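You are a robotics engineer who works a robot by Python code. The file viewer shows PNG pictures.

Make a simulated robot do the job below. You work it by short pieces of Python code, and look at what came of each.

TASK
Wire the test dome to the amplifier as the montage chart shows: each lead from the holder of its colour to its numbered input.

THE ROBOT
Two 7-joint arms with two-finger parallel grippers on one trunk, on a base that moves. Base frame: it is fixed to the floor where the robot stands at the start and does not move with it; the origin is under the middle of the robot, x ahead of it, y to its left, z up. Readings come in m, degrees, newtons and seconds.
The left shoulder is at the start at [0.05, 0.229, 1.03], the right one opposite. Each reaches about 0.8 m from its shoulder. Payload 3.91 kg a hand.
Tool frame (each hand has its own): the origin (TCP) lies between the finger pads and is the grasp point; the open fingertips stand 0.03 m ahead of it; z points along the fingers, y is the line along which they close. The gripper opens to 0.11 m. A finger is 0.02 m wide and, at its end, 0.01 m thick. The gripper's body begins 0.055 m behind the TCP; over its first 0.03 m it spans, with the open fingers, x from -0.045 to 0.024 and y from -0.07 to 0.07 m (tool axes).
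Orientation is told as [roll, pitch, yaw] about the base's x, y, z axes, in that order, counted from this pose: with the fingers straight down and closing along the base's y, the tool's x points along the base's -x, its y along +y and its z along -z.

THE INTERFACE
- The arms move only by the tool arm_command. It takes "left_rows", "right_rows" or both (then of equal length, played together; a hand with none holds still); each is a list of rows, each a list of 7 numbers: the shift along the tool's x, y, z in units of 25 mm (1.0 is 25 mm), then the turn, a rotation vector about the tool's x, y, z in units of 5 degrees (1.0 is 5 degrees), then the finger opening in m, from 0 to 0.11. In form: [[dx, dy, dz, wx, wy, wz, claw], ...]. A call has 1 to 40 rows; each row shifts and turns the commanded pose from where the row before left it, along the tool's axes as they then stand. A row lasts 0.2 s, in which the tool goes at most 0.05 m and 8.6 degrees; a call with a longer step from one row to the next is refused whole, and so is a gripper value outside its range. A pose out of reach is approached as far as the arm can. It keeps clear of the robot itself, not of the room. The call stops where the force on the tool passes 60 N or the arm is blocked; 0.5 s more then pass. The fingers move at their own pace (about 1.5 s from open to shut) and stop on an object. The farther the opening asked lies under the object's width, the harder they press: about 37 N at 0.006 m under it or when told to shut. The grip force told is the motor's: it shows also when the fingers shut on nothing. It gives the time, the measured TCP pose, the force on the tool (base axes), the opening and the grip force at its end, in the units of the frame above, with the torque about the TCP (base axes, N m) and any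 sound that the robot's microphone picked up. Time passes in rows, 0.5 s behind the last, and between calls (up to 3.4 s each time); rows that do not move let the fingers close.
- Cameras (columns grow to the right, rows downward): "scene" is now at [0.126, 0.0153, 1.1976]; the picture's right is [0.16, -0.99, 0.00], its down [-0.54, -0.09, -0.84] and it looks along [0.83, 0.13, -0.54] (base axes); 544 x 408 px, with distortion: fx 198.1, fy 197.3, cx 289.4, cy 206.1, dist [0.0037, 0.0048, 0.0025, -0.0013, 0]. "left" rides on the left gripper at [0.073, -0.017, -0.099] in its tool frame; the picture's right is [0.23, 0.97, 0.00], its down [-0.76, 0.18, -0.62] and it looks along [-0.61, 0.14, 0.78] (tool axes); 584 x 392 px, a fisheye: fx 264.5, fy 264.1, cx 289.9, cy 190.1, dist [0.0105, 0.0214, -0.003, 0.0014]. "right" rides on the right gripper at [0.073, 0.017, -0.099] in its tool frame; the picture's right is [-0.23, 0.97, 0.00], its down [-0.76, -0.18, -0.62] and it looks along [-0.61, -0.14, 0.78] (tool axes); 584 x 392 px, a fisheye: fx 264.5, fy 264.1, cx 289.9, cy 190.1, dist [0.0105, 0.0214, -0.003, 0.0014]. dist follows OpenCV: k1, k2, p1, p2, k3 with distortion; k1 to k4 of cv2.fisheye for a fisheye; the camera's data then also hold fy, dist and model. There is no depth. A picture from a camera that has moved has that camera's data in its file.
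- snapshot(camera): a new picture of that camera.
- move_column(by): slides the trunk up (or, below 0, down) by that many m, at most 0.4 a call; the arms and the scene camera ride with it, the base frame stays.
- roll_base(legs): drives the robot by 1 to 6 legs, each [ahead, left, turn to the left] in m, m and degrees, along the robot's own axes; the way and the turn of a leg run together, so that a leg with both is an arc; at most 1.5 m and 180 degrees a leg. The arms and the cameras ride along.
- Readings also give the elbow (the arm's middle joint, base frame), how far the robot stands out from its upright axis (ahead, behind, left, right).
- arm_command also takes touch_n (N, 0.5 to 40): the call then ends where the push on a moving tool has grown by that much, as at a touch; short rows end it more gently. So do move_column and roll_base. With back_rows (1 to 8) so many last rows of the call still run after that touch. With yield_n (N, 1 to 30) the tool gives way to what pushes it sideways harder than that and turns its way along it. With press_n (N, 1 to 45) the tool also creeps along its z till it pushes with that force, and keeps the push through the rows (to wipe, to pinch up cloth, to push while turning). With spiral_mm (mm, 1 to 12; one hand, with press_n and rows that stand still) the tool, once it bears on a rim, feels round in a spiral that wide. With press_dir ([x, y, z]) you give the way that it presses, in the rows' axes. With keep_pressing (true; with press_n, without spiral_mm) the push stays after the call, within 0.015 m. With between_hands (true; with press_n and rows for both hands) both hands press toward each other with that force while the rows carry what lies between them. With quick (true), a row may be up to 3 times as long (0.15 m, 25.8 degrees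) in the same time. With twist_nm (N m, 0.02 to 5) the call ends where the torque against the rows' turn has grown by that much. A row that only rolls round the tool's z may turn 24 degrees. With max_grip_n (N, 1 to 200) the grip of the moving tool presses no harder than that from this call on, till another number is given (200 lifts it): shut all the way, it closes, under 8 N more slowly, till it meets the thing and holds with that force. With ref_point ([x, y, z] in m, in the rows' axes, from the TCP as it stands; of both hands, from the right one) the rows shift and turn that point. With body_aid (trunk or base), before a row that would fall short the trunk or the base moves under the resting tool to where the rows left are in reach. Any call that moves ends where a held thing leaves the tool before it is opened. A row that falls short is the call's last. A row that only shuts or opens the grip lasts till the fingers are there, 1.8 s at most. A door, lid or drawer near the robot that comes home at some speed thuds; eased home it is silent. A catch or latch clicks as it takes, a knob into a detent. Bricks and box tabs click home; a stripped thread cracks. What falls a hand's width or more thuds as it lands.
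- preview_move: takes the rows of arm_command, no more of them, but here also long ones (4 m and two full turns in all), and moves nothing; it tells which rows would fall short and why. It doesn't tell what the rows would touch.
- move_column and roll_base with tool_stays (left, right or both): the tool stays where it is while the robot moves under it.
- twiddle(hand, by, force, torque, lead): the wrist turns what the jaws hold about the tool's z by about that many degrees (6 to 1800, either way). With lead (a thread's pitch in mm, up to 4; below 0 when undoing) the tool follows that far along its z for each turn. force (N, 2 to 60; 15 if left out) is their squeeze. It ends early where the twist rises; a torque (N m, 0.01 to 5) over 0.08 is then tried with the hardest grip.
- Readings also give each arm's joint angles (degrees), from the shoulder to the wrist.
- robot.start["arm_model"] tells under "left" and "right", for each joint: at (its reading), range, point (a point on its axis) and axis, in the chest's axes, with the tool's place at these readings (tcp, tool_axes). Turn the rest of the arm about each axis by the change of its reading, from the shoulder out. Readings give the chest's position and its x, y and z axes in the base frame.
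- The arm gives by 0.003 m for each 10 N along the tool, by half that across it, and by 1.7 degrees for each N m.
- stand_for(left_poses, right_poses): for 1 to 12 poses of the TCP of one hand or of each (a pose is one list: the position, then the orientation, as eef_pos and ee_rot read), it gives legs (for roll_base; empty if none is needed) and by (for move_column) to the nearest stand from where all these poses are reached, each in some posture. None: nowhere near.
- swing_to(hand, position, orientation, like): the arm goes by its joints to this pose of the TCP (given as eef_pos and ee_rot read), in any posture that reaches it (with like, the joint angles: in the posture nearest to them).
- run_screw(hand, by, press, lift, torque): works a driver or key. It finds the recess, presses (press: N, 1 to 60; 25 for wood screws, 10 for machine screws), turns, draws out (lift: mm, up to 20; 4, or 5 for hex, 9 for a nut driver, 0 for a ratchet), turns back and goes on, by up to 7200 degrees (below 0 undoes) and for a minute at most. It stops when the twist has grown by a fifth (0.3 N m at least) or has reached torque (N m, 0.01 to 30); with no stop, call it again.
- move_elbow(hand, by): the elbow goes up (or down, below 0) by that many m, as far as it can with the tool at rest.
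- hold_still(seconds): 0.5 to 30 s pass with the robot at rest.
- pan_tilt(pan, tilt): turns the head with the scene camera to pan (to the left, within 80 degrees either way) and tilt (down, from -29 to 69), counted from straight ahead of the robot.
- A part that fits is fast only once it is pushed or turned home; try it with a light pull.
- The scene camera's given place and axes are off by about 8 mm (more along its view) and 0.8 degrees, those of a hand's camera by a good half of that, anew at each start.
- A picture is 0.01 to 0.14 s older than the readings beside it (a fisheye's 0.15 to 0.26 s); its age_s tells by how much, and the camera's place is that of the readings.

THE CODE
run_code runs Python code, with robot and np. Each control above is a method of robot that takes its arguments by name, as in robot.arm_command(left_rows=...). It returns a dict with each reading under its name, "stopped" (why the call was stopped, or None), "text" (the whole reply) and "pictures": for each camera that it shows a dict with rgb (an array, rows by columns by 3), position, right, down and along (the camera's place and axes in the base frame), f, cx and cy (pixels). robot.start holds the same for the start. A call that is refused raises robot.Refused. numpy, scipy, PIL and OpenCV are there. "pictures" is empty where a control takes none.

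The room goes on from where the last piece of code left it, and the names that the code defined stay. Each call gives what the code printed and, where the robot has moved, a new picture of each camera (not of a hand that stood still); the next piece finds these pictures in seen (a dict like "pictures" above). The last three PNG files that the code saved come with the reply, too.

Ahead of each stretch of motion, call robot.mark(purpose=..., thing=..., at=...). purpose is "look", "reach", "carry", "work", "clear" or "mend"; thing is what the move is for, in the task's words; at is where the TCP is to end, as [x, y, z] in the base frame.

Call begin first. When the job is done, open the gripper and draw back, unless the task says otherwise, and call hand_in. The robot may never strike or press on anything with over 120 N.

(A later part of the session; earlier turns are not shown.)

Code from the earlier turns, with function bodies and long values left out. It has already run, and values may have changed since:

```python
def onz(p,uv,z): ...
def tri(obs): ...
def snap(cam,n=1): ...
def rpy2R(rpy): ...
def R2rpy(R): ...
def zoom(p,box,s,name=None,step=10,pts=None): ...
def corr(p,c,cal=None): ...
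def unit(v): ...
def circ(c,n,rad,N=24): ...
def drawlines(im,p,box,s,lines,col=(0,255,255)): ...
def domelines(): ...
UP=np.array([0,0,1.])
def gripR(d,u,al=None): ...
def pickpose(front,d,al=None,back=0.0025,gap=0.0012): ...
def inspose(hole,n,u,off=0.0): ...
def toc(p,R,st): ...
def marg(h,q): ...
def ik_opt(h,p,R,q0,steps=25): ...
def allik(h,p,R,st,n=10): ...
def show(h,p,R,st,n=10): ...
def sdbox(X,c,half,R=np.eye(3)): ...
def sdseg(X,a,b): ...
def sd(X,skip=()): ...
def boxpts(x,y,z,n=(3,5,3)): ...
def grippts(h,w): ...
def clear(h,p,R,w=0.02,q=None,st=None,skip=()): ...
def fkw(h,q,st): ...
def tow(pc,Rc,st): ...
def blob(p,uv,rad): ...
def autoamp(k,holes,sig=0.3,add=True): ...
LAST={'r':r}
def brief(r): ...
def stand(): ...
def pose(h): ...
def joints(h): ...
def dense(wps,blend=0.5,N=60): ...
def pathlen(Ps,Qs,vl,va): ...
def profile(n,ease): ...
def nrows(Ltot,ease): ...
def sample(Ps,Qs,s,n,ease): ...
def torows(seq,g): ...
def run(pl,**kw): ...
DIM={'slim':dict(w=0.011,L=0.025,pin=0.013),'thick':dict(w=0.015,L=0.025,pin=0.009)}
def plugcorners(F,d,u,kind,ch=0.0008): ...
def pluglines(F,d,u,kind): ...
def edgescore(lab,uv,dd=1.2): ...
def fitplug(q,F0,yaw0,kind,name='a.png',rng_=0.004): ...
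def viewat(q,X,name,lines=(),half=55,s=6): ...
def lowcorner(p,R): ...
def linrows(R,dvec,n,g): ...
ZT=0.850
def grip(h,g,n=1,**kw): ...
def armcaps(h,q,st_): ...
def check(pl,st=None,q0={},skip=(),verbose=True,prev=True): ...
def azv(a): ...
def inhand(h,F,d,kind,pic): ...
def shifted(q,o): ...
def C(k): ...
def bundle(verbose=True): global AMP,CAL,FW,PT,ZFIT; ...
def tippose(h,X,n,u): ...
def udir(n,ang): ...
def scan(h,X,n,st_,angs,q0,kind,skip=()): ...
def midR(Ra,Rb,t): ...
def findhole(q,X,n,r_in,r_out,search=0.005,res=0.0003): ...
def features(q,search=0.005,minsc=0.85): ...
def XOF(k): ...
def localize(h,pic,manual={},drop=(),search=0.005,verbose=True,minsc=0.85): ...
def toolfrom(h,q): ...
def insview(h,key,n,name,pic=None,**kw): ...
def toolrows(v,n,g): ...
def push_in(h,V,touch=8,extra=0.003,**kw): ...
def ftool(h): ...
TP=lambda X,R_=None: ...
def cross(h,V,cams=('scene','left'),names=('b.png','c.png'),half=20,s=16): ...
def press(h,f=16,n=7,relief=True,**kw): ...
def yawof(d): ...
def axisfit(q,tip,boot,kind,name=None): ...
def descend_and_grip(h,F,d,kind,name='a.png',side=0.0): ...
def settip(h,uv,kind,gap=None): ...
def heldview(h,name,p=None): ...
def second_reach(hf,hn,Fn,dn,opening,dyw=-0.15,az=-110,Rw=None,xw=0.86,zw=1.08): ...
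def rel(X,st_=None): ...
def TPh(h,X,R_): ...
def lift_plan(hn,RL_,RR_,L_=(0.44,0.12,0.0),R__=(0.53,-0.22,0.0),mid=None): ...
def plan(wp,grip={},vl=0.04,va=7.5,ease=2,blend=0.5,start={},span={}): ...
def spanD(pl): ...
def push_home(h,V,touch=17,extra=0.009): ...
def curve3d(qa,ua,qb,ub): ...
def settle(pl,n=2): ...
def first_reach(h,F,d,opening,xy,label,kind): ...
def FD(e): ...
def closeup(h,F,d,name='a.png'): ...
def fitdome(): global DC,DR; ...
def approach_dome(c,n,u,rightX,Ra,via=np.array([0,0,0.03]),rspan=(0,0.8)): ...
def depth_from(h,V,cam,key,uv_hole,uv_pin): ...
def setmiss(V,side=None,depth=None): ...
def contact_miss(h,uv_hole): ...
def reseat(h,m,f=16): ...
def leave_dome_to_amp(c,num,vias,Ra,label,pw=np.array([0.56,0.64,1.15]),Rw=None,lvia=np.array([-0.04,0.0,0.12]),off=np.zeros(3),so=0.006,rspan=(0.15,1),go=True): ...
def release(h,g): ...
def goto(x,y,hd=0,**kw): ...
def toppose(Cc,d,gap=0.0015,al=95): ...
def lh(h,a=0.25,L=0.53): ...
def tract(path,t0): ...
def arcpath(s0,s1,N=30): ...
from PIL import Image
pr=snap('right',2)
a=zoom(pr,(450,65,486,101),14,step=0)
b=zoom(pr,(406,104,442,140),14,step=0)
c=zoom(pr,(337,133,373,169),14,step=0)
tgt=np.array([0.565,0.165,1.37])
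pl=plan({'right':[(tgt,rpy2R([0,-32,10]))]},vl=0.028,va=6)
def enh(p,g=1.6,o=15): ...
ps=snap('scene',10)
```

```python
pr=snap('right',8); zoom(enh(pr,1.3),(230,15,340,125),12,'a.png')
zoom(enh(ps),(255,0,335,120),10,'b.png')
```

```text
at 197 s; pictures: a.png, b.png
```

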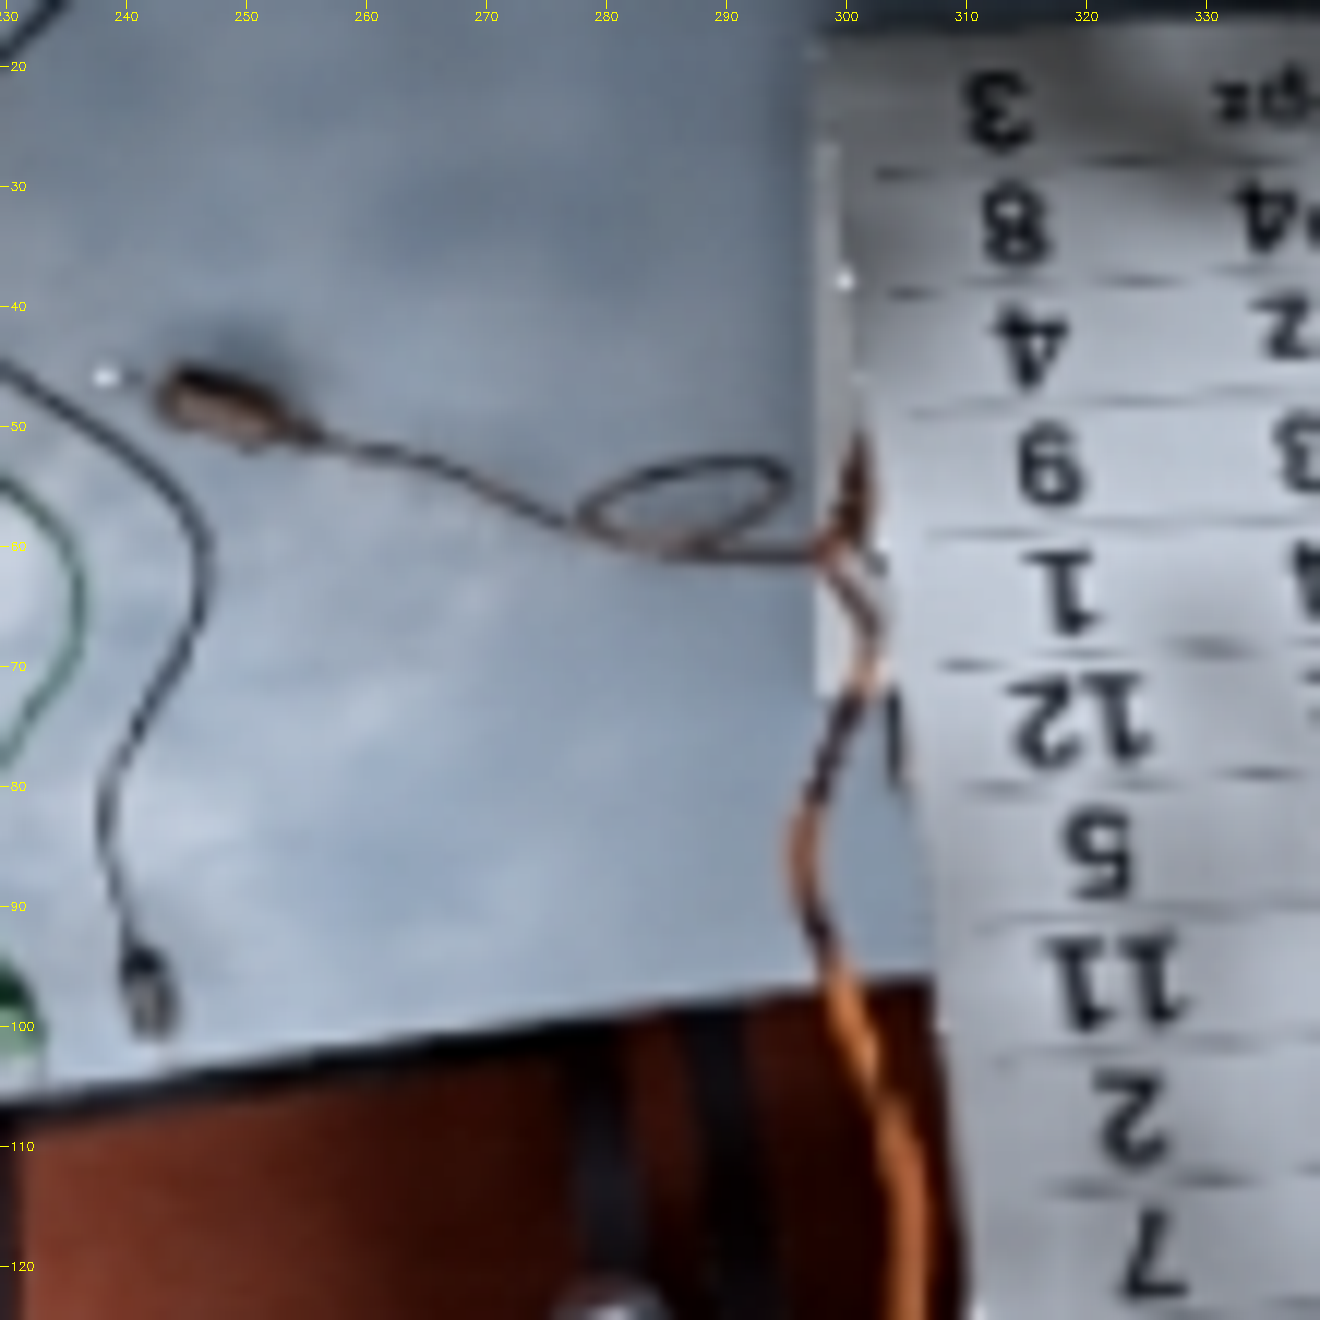

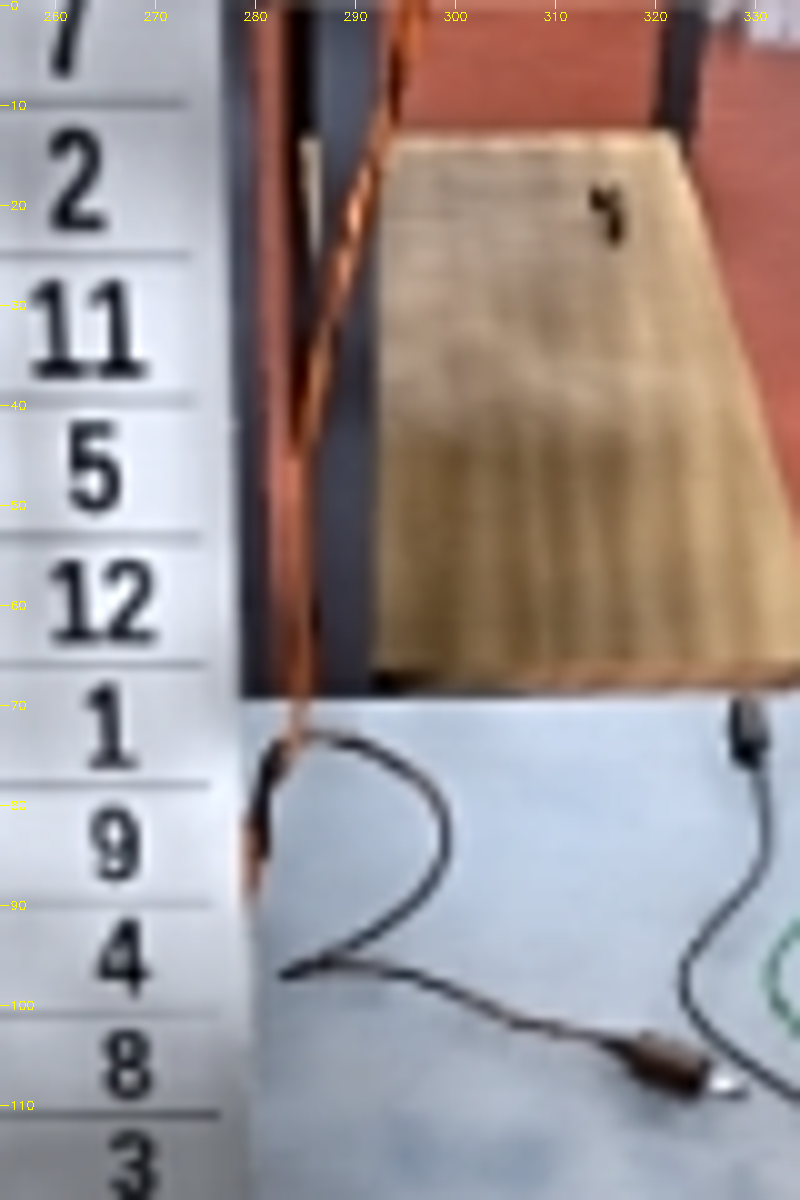

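```python
qs=corr(ps,'scene'); qr=corr(pr,'right')
for a,b in [((284,73.5),(298.5,60.5)),((280,87),(301,52)),((299,83),(278,57.5)),((283,97),(295,54.5)),((321,106),(247,48.5)),((284,46),(296.5,86)),((284.5,64),(302,67))]:
    print(a,b,tri([(qs,a),(qr,b)]))
print(onz(qr,(297.5,72),ZT+0.004),onz(qr,(304,73),ZT+0.002),onz(qr,(304,80),ZT+0.002),onz(qr,(297.5,20),ZT+0.004))
print(onz(qs,(328.5,108.5),ZT+0.005),onz(qs,(315.5,104),ZT+0.005))
r=robot.hold_still(seconds=0.5); brief(r)
```

```text
(284, 73.5) (298.5, 60.5) (array([0.8523, 0.2253, 0.9662]), [array([-0.5, -0.2]), array([-0.6, -0.1])])
(280, 87) (301, 52) (array([0.8599, 0.2367, 0.9283]), [array([-0.4, -0.1]), array([-0.5, -0.1])])
(299, 83) (278, 57.5) (array([0.8649, 0.1839, 0.9357]), [array([0.2, 0. ]), array([0.2, 0. ])])
(283, 97) (295, 54.5) (array([0.9239, 0.2308, 0.8612]), [array([-0.4, -0.1]), array([-0.5, -0.1])])
(321, 106) (247, 48.5) (array([0.8958, 0.1094, 0.8486]), [array([0.2, 0. ]), array([0.2, 0. ])])
(284, 46) (296.5, 86) (array([0.8947, 0.2201, 1.0063]), [array([1.3, 0.4]), array([1.4, 0.2])])
(284.5, 64) (302, 67) (array([0.8501, 0.2266, 0.9896]), [array([-1.8, -0.6]), array([-2.1, -0.3])])
[0.9992 0.24   0.854 ] [1.0076 0.2594 0.852 ] [1.0379 0.2602 0.852 ] [0.8178 0.2395 0.854 ]
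[0.8739 0.0897 0.855 ] [0.8965 0.128  0.855 ]
t=197.3 stopped=None base=[0.2083, 0.2187, -0.9] chest=[0.2086, 0.2176, 1.1228]
 left pos=[0.5761, 0.3893, 1.1499] rot=[0.0, 15.0, -0.6] F=[0.1, 0.5, 0.4] M=[0.01, -0.02, -0.01] w=0.0255 g=0.1 q=[126, 42, -97, 100, 133, -109, 64]
 right pos=[0.5652, 0.1645, 1.3679] rot=[-0.2, -32.1, 9.8] F=[0.1, -0.3, -0.6] M=[0.0, 0.03, 0.0] w=0.014 g=37.1 q=[146, 20, -79, 82, 113, -106, 60]
at 197 s; pictures: scene
```

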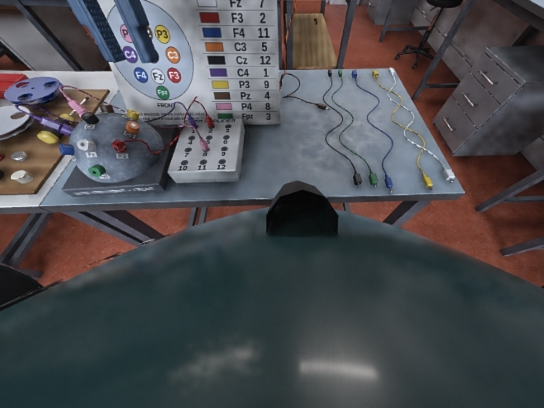

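```python
tgt=np.array([0.70,-0.15,1.42])
pl=plan({'right':[(np.array([0.645,0.01,1.39]),rpy2R([0,-32,22])),(tgt,rpy2R([0,-32,35]))]},vl=0.026,va=6)
e=check(pl)
robot.mark(purpose="work",thing="orange lead, pulled out of the twist with the brown lead",at=tgt.tolist())
r=run(settle(pl,2))
ps=snap('scene',10); zoom(enh(ps),(260,20,420,150),9,'a.png')
```

```text
right rows 16 marg 1 err 0.004 q [ 145.   21. -139.    8.  150. -114.  -40.] {'fing': (0.426, 'chart', 3), 'body': (0.494, 'chart', 3), 'cam': (0.549, 'amp', 0), 'arm': (0.352, 'table', 0)}
arm-arm 0.153 at 0
preview: right hand would fall short: row 16 (row 16: joint 6 at its end (1 is at the shoulder); short by 0.008 m and 1.0 degrees; the last pose is in reach with the trunk moved by 0.1 m; with body_aid the robot looks for a place from which the rows are in reach)
t=201.1 stopped=None base=[0.2083, 0.2187, -0.9] chest=[0.2078, 0.2187, 1.1201]
 left pos=[0.5763, 0.3893, 1.1499] rot=[0.0, 15.0, -0.6] F=[0.4, -0.3, -0.1] M=[0.01, -0.05, -0.02] w=0.0255 g=0.0 q=[126, 41, -97, 99, 133, -109, 64]
 right pos=[0.6983, -0.1421, 1.4165] rot=[0.0, -32.3, 34.3] F=[0.0, 0.0, 0.4] M=[0.03, -0.01, -0.03] w=0.014 g=36.7 q=[143, 22, -104, 10, 118, -116, -36]
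  >right hand out of reach, approached as far as the arm can: row 16 (row 16: joint 6 at its end (1 is at the shoulder); short by 0.008 m and 1.0 degrees)
  >right joints allow a turn about the tool's z of: [210.0, -140.0]
at 202 s; pictures: scene, right, a.png
```

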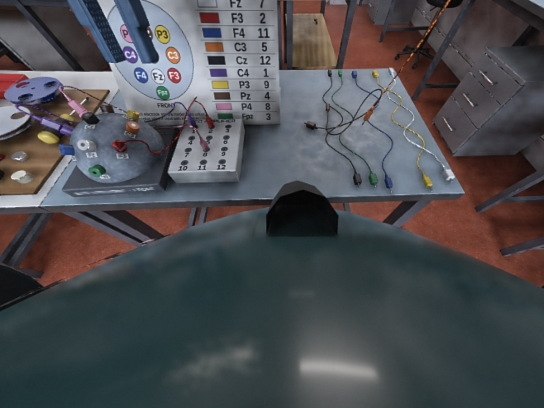

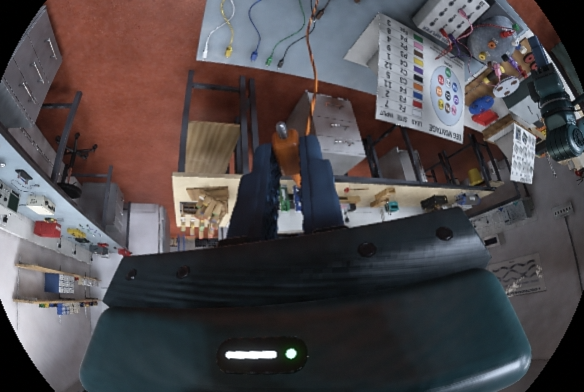

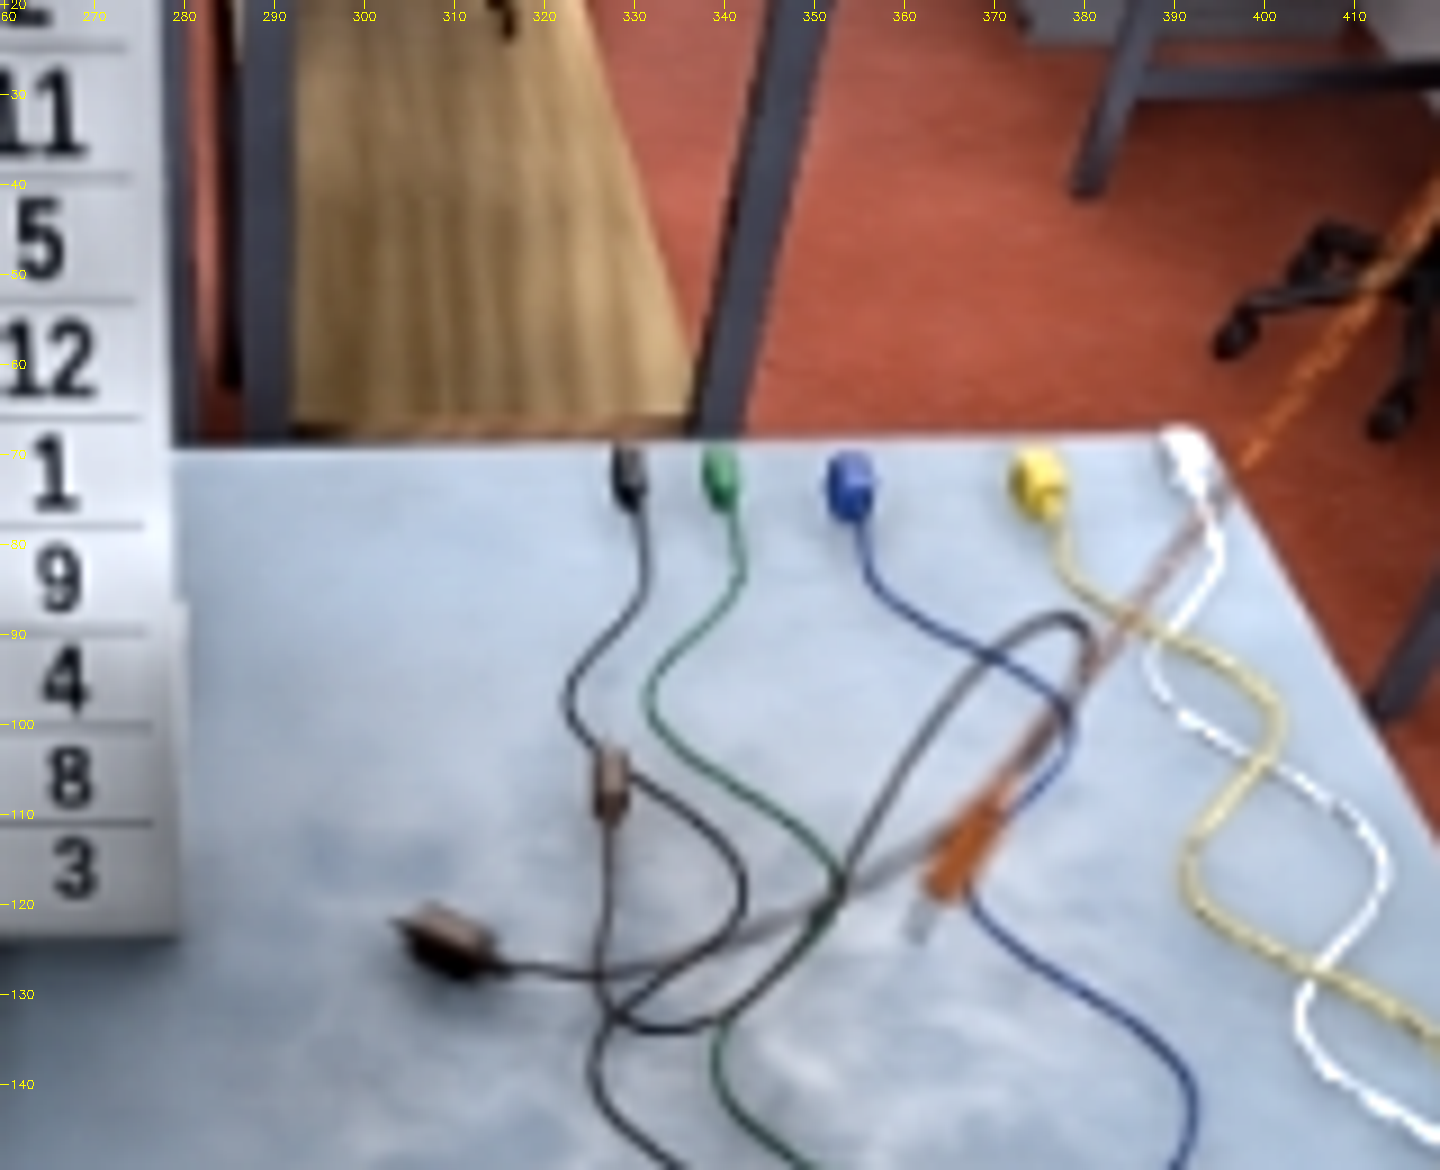

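```python
ps=snap('scene',10); pr=snap('right',6); pl_=snap('left',6)
zoom(enh(ps),(298,80,398,145),14,'a.png',step=5)
zoom(enh(pr,1.3),(270,0,360,70),14,'b.png')
zoom(enh(pl_,1.4),(0,130,200,300),7,'c.png')
```

```text
at 202 s; pictures: a.png, b.png, c.png
```

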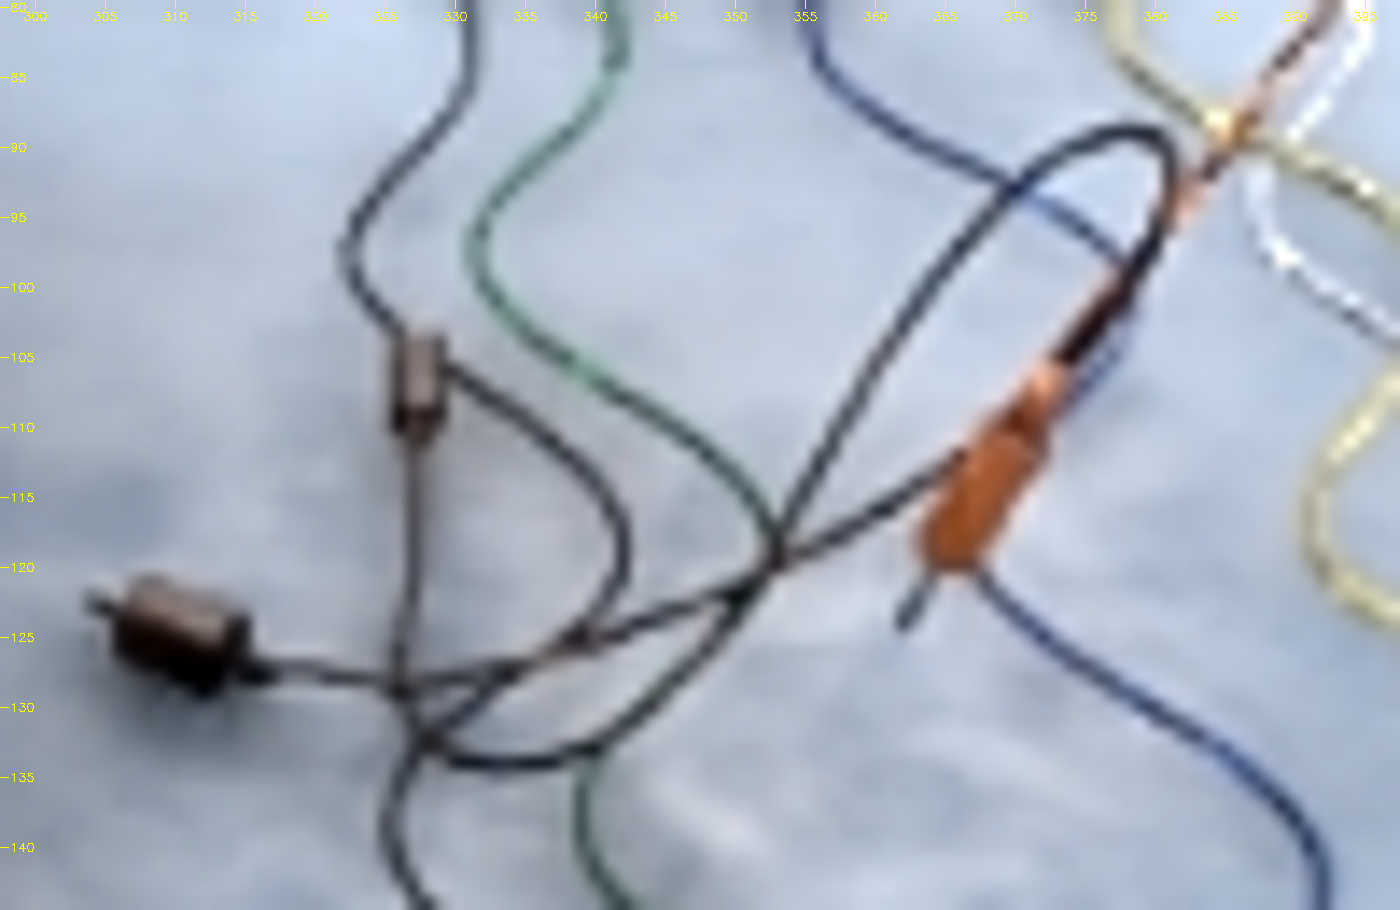

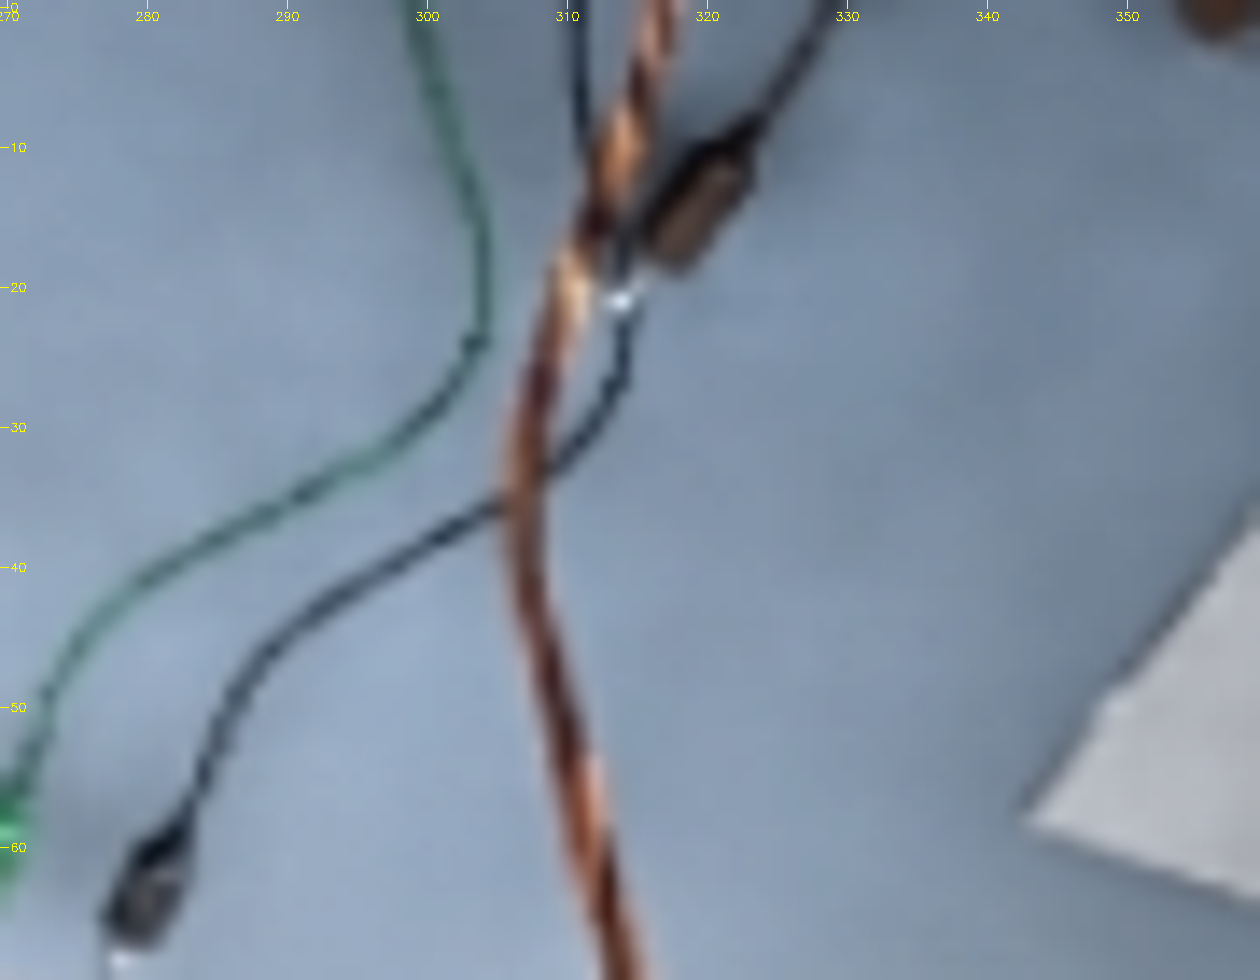

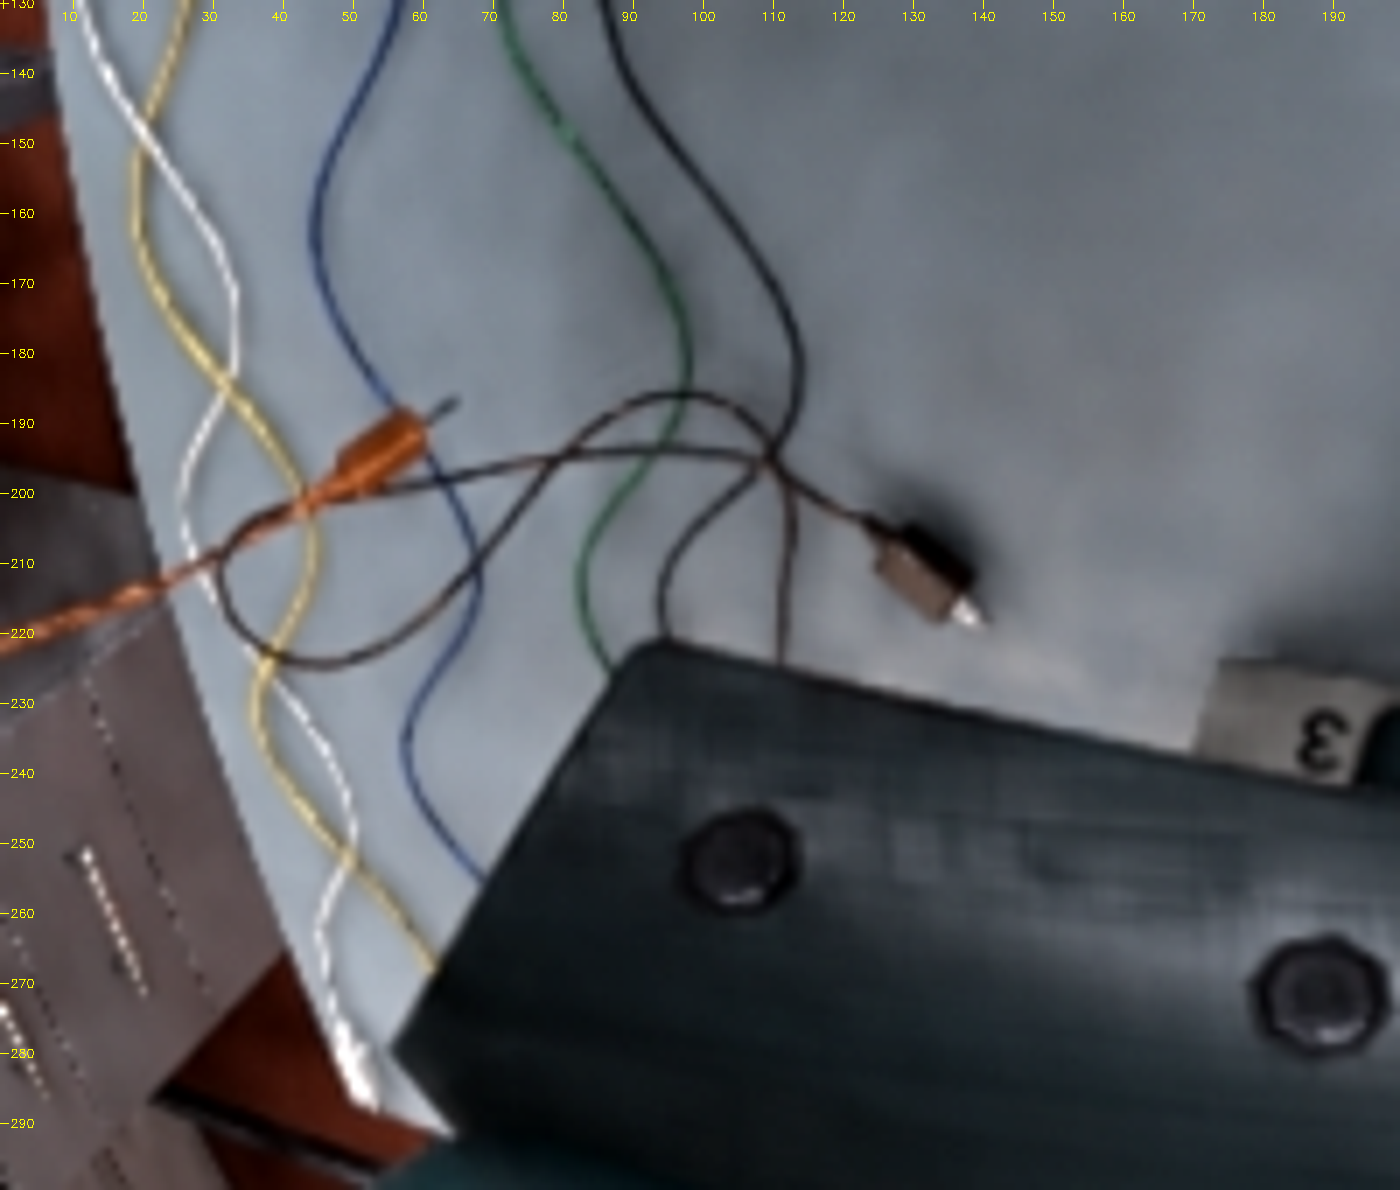

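```python
qs=corr(ps,'scene'); ql=corr(pl_,'left'); qr=corr(pr,'right')
for nm,a,b in [('or tip',(362,124.3),(65,187)),('or boot',(373,106),(43,201.5)),('twist top',(381,94),(31,210)),('br tip',(303.7,122.5),(140.5,219)),('br boot',(317,127.5),(122.5,203.5)),('loop',(375,89.5),(41,224)),('low',(334,134),(103,187))]:
    X,e=tri([(qs,a),(ql,b)]); print(nm,X.round(3),np.round(e,1).tolist())
Fb,db=axisfit(ql,(140.5,219),(122.5,203.5),'thick'); axisfit(qs,(303.7,122.5),(317,127.5),'thick')
Fs,ds=axisfit(qr,(313,22),(324,8),'slim')
print(DIM)
Cb=Fb-db*0.012
for st_ in ([0.29,0.14,0,1.12],[0.30,0.08,0,1.12],[0.29,0.18,-10,1.12]):
  for al in (95,80):
    pg,Rg=toppose(Cb,db,al=al); q,ep,er=ik_opt('left',*toc(pg,Rg,st_),np.array(joints('left'))+[0,0,0,0,0,0,0]); print(st_,al,R2rpy(Rg).round(0),q.round(0),'%.3f %.1f'%(ep,er),marg('left',q).min().round(0),clear('left',pg,Rg,0.03,q,st_))
print([j['range'] for j in robot.start['arm_model']['left']['joints']] if 'joints' in robot.start['arm_model']['left'] else robot.start['arm_model']['left'].keys())
```

```text
or tip [0.753 0.022 0.89 ] [[-0.6, 0.7], [-0.9, 0.6]]
or boot [0.761 0.008 0.938] [[-0.0, 0.1], [-0.1, 0.0]]
twist top [ 0.767 -0.002  0.963] [[-0.3, 0.4], [-0.5, 0.3]]
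br tip [0.811 0.169 0.852] [[-0.2, 0.2], [-0.3, 0.2]]
br boot [0.782 0.134 0.857] [[-0.4, 0.5], [-0.7, 0.4]]
loop [0.801 0.002 0.953] [[-0.7, 0.9], [-1.0, 0.7]]
low [0.758 0.089 0.854] [[-0.7, 0.7], [-1.1, 0.7]]
plug front [0.8019 0.1641 0.857 ] yaw 54.7 len 0.0454
plug front [0.8014 0.1606 0.857 ] yaw 59.5 len 0.0428
plug front [0.8992 0.0934 0.8555] yaw -6.6 len 0.0508
{'slim': {'w': 0.011, 'L': 0.024, 'pin': 0.014}, 'thick': {'w': 0.014, 'L': 0.024, 'pin': 0.01}}
[0.29, 0.14, 0, 1.12] 95 [   0.   -5. -125.] [ 86.  14. -94.  75.  92. -83. -64.] 0.000 0.0 32.0 {'fing': (0.001, 'table'), 'body': (0.055, 'chart'), 'cam': (0.004, 'chart'), 'arm': (0.059, 'chart')}
[0.29, 0.14, 0, 1.12] 80 [   0.   10. -125.] [  91.    8. -101.   78.   85.  -86.  -55.] 0.000 0.0 29.0 {'fing': (0.001, 'table'), 'body': (0.079, 'table'), 'cam': (0.039, 'chart'), 'arm': (0.101, 'chart')}
[0.3, 0.08, 0, 1.12] 95 [   0.   -5. -125.] [ 87.  24. -95.  84.  93. -82. -66.] 0.000 0.0 33.0 {'fing': (0.001, 'table'), 'body': (0.055, 'chart'), 'cam': (0.004, 'chart'), 'arm': (0.059, 'chart')}
[0.3, 0.08, 0, 1.12] 80 [   0.   10. -125.] [  93.   19. -103.   89.   85.  -84.  -55.] 0.000 0.0 31.0 {'fing': (0.001, 'table'), 'body': (0.079, 'table'), 'cam': (0.039, 'chart'), 'arm': (0.101, 'chart')}
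[0.29, 0.18, -10, 1.12] 95 [   0.   -5. -125.] [ 87.  22. -94.  82.  92. -81. -56.] 0.000 0.0 34.0 {'fing': (0.001, 'table'), 'body': (0.055, 'chart'), 'cam': (0.004, 'chart'), 'arm': (0.059, 'chart')}
[0.29, 0.18, -10, 1.12] 80 [   0.   10. -125.] [  92.   15. -102.   83.   86.  -86.  -47.] 0.000 0.0 29.0 {'fing': (0.001, 'table'), 'body': (0.079, 'table'), 'cam': (0.039, 'chart'), 'arm': (0.101, 'chart')}
dict_keys(['at', 'range', 'point', 'axis', 'slides', 'tcp', 'tool_axes'])
at 202 s; pictures: none, as the robot has not moved
```

```python
Fb=np.array([0.8017,0.163,0.857]); db=azv(55.5); Cb=Fb-db*0.012
ST=[0.30,0.20,0,1.12]
pg,Rg=toppose(Cb,db,al=80)
def tryik(h,p,R,st_,q0,w=0.02):
    q,ep,er=ik_opt(h,*toc(np.array(p),R,st_),np.array(q0,float)); print(h,np.round(p,3),R2rpy(R).round(0),q.round(0),'%.3f %.1f'%(ep,er),'m',marg(h,q).min().round(0),clear(h,np.array(p),R,w,q,st_)); return q
q=tryik('left',pg,Rg,ST,joints('left'),0.03)
q=tryik('left',*toppose(np.array([0.605,0.115]),azv(180),al=80),ST,q,0.03)
qR=tryik('right',*pose('right'),ST,joints('right'))
for rot in ([0,-45,10],[-20,-50,0],[-10,-55,-10],[0,-60,-20]):
    tryik('right',[0.68,-0.30,1.44],rpy2R(rot),ST,qR)
for X,rot in (([0.86,0.16,1.40],[0,-65,10]),([0.88,0.16,1.34],[0,-60,10]),([0.70,0.18,1.15],[0,-25,5])):
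    qR=tryik('right',X,rpy2R(rot),ST,qR)
qR=tryik('right',*toppose(np.array([0.605,0.2]),azv(180)),ST,qR)
```

```text
left [0.792 0.149 0.883] [   0.   10. -124.] [ 90.  -2. -99.  69.  85. -87. -52.] 0.000 0.0 m 21.0 {'fing': (0.001, 'table'), 'body': (0.079, 'table'), 'cam': (0.04, 'chart'), 'arm': (0.102, 'chart')}
left [0.61  0.115 0.883] [ 0. 10. -0.] [ 89.   1. -98.  97.  98. -81.  96.] 0.000 0.0 m 24.0 {'fing': (0.001, 'table'), 'body': (0.079, 'table'), 'cam': (0.131, 'table'), 'arm': (0.125, 'hred')}
right [ 0.698 -0.142  1.418] [  0. -32.  34.] [ 154.   46.  -98.   57.  121. -114.   -9.] 0.000 0.0 m 1.0 {'fing': (0.508, 'chart'), 'body': (0.564, 'chart'), 'cam': (0.593, 'table'), 'arm': (0.286, 'table')}
right [ 0.68 -0.3   1.44] [  0. -45.  10.] [ 154.   54.  -85.   47.   91. -114.  -12.] 0.000 0.0 m 1.0 {'fing': (0.567, 'table'), 'body': (0.613, 'table'), 'cam': (0.592, 'table'), 'arm': (0.286, 'table')}
right [ 0.68 -0.3   1.44] [-20. -50.   0.] [ 150.   58.  -80.   71.   68. -112.    6.] 0.000 0.0 m 3.0 {'fing': (0.567, 'table'), 'body': (0.59, 'table'), 'cam': (0.563, 'table'), 'arm': (0.286, 'table')}
right [ 0.68 -0.3   1.44] [-10. -55. -10.] [ 148.   60.  -77.   74.   69. -110.   13.] 0.000 0.0 m 5.0 {'fing': (0.57, 'table'), 'body': (0.595, 'table'), 'cam': (0.559, 'table'), 'arm': (0.286, 'table')}
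right [ 0.68 -0.3   1.44] [ -0. -60. -20.] [ 145.   63.  -72.   78.   68. -108.   20.] 0.000 0.0 m 7.0 {'fing': (0.573, 'table'), 'body': (0.597, 'table'), 'cam': (0.553, 'table'), 'arm': (0.286, 'table')}
right [0.86 0.16 1.4 ] [ -0. -65.  10.] [129.  16. -76.  71.  70. -80.  47.] 0.000 0.0 m 35.0 {'fing': (0.277, 'chart'), 'body': (0.329, 'chart'), 'cam': (0.326, 'chart'), 'arm': (0.286, 'table')}
right [0.88 0.16 1.34] [  0. -60.  10.] [124.  18. -79.  74.  71. -79.  50.] 0.000 0.0 m 36.0 {'fing': (0.213, 'chart'), 'body': (0.272, 'chart'), 'cam': (0.281, 'chart'), 'arm': (0.286, 'table')}
right [0.7  0.18 1.15] [  0. -25.   5.] [129.  22. -92. 107. 103. -87.  81.] 0.000 0.0 m 28.0 {'fing': (0.21, 'chart'), 'body': (0.258, 'chart'), 'cam': (0.323, 'amp'), 'arm': (0.286, 'table')}
right [0.602 0.2   0.882] [ 0. -5. -0.] [  94.   14. -103.  122.   82.  -79.  109.] 0.000 0.0 m 22.0 {'fing': (0.001, 'table'), 'body': (0.079, 'amp'), 'cam': (0.118, 'table'), 'arm': (0.132, 'table')}
at 202 s; pictures: none, as the robot has not moved
```

```python
robot.mark(purpose="reach",thing="brown lead's electrode",at=pg.round(3).tolist())
r=goto(0.30,0.21,0)
ps=snap('scene',6); pl_=snap('left',4); qs=corr(ps,'scene'); ql=corr(pl_,'left')
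viewat(enh(qs),Cb,'a.png',pluglines(Fb,db,UP,'thick'),half=25,s=14)
zoom(enh(ps),(270,60,420,180),9,'b.png')
```

```text
t=203.7 stopped=None base=[0.2984, 0.2078, 0.1] chest=[0.3001, 0.2091, 1.1214]
 left pos=[0.6657, 0.3855, 1.1506] rot=[-0.1, 15.0, 0.3] F=[0.5, -1.2, -0.5] M=[-0.03, 0.01, -0.04] w=0.0255 g=0.0 q=[126, 42, -97, 100, 133, -109, 64]
 right pos=[0.7961, -0.1425, 1.4165] rot=[0.1, -32.2, 35.0] F=[-0.2, 0.0, -0.3] M=[0.03, 0.02, 0.01] w=0.014 g=37.3 q=[143, 22, -109, 10, 122, -115, -36]
box (285, 123, 335, 173) s 14
at 205 s; pictures: scene, right, left, a.png, b.png
```

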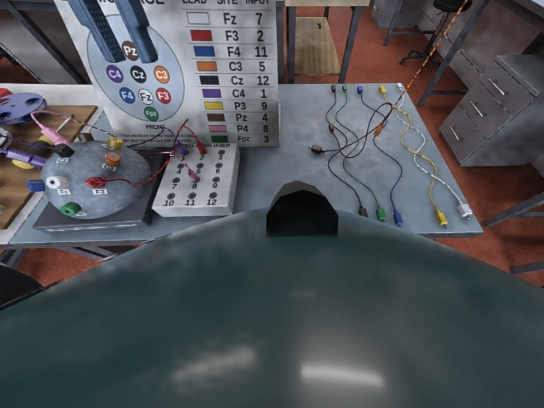

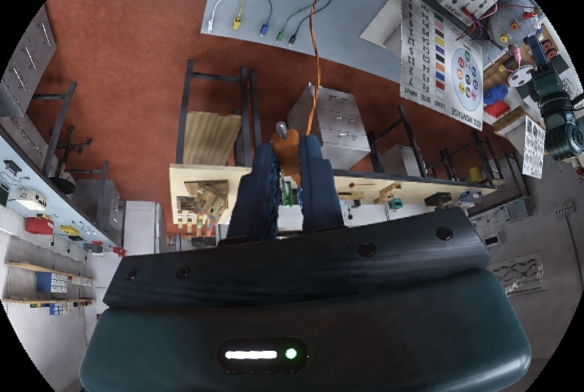

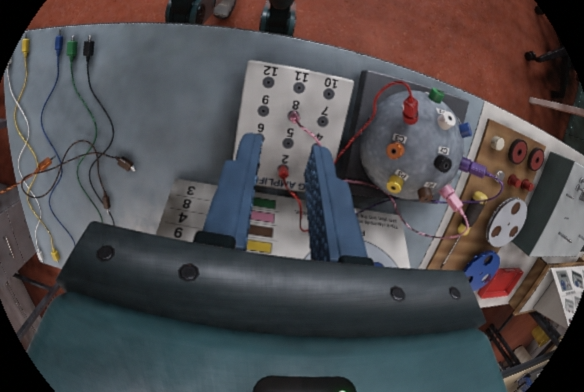

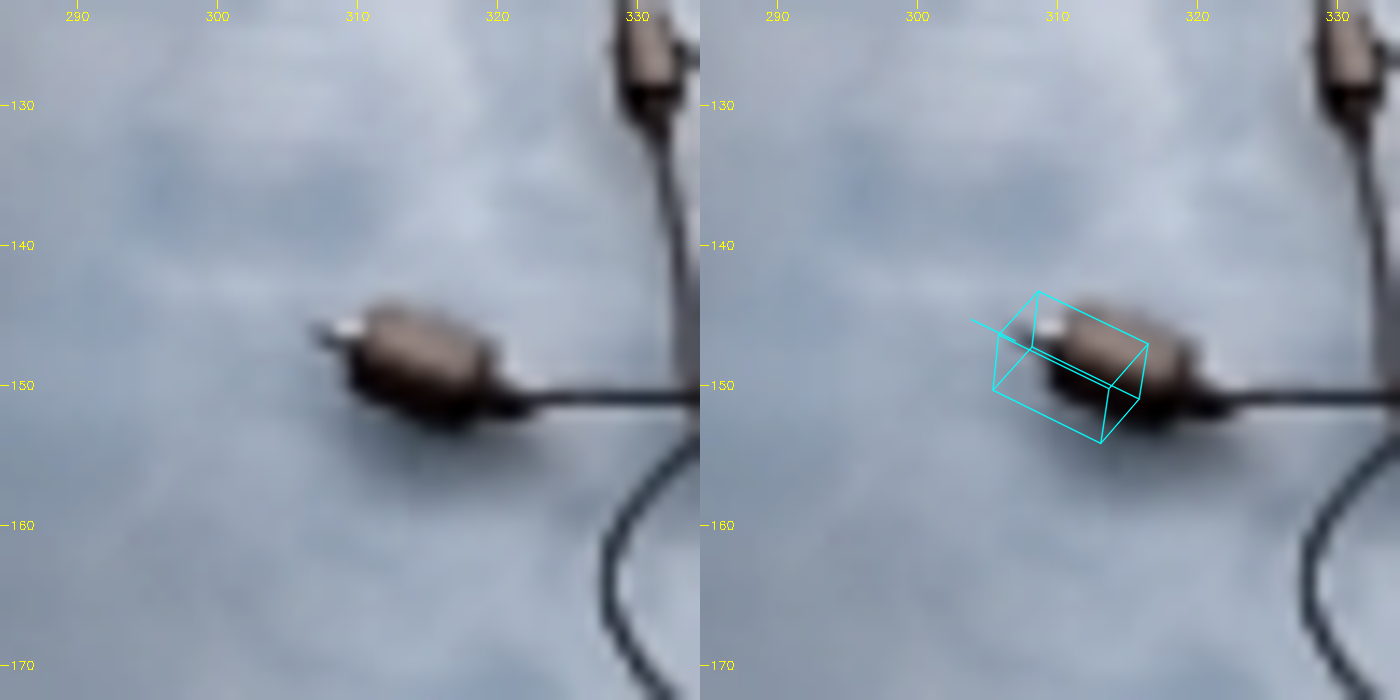

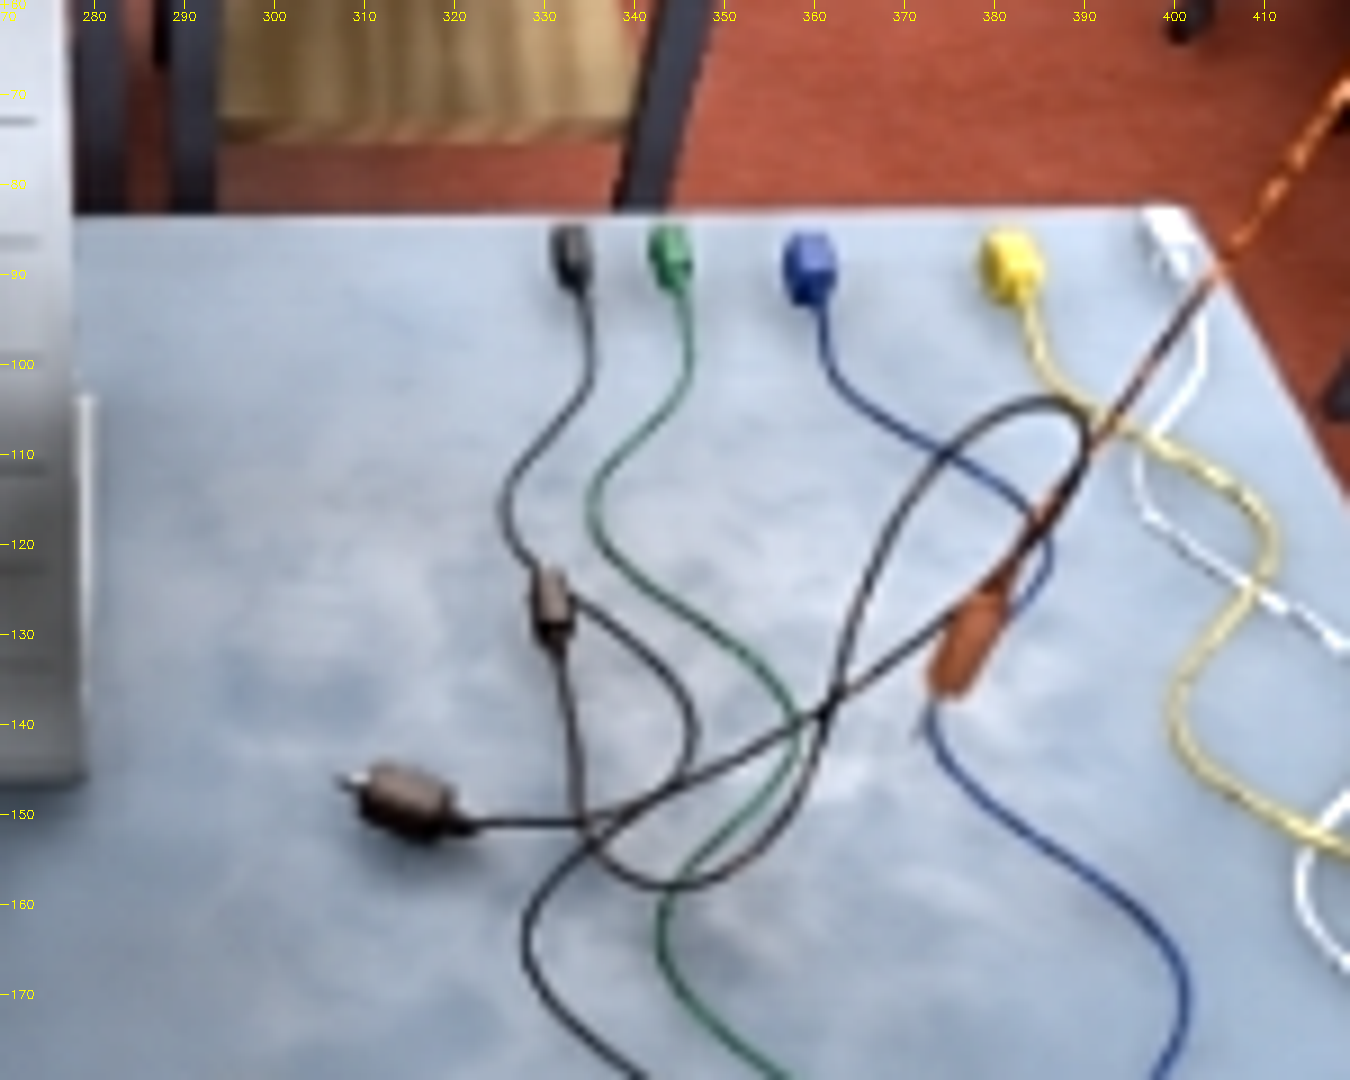

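```python
Fb,db=axisfit(qs,(307.3,146.3),(322.5,151.7),'thick'); Cb=Fb-db*0.012
pg,Rg=toppose(Cb,db,al=80); p,R=pose('left')
pl=plan({'left':[(np.array([0.715,0.235,1.07]),midR(R,Rg,0.65)),(pg+np.array([-0.012,0.005,0.085]),Rg),(pg+np.array([-0.002,-0.003,0.03]),Rg)]},grip={'left':0.032},vl=0.03,va=7.5)
e=check(pl)
```

```text
plug front [0.7992 0.1532 0.857 ] yaw 63.6 len 0.0434
left rows 20 marg 8 err 0.000 q [  93.   -7. -100.   64.   90.  -89.  -46.] {'fing': (0.032, 'table', 19), 'body': (0.1, 'chart', 14), 'cam': (0.065, 'chart', 19), 'arm': (0.123, 'chart', 19)}
arm-arm 0.264 at 14
preview: every row is in reach
at 206 s; pictures: scene
```

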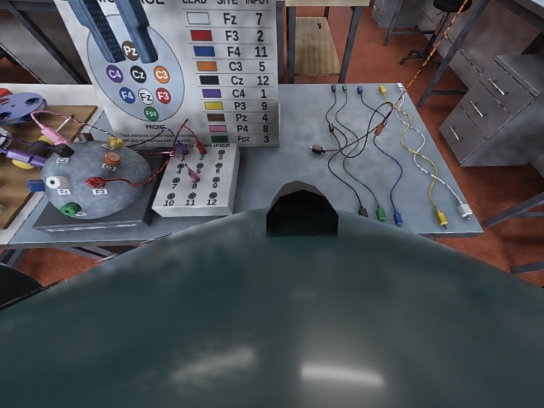

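```python
robot.mark(purpose="reach",thing="brown lead's electrode",at=pg.round(3).tolist())
r=run(settle(pl,1)); pic=closeup('left',Fb,db)
```

```text
t=210.1 stopped=None base=[0.2988, 0.2078, 0.1] chest=[0.3002, 0.2091, 1.1217]
 left pos=[0.7914, 0.1351, 0.9134] rot=[0.2, 9.9, -116.3] F=[0.4, 0.6, -1.1] M=[0.0, 0.02, 0.0] w=0.0318 g=0.0 q=[96, -8, -104, 64, 94, -87, -46]
 right pos=[0.7961, -0.1426, 1.4168] rot=[0.1, -32.2, 35.0] F=[0.0, -1.0, -1.1] M=[0.01, -0.02, -0.04] w=0.014 g=36.6 q=[143, 22, -111, 10, 124, -115, -36]
  >left joints allow a turn about the tool's z of: [120.0, -220.0]
at 210 s; pictures: scene, left, a.png
```

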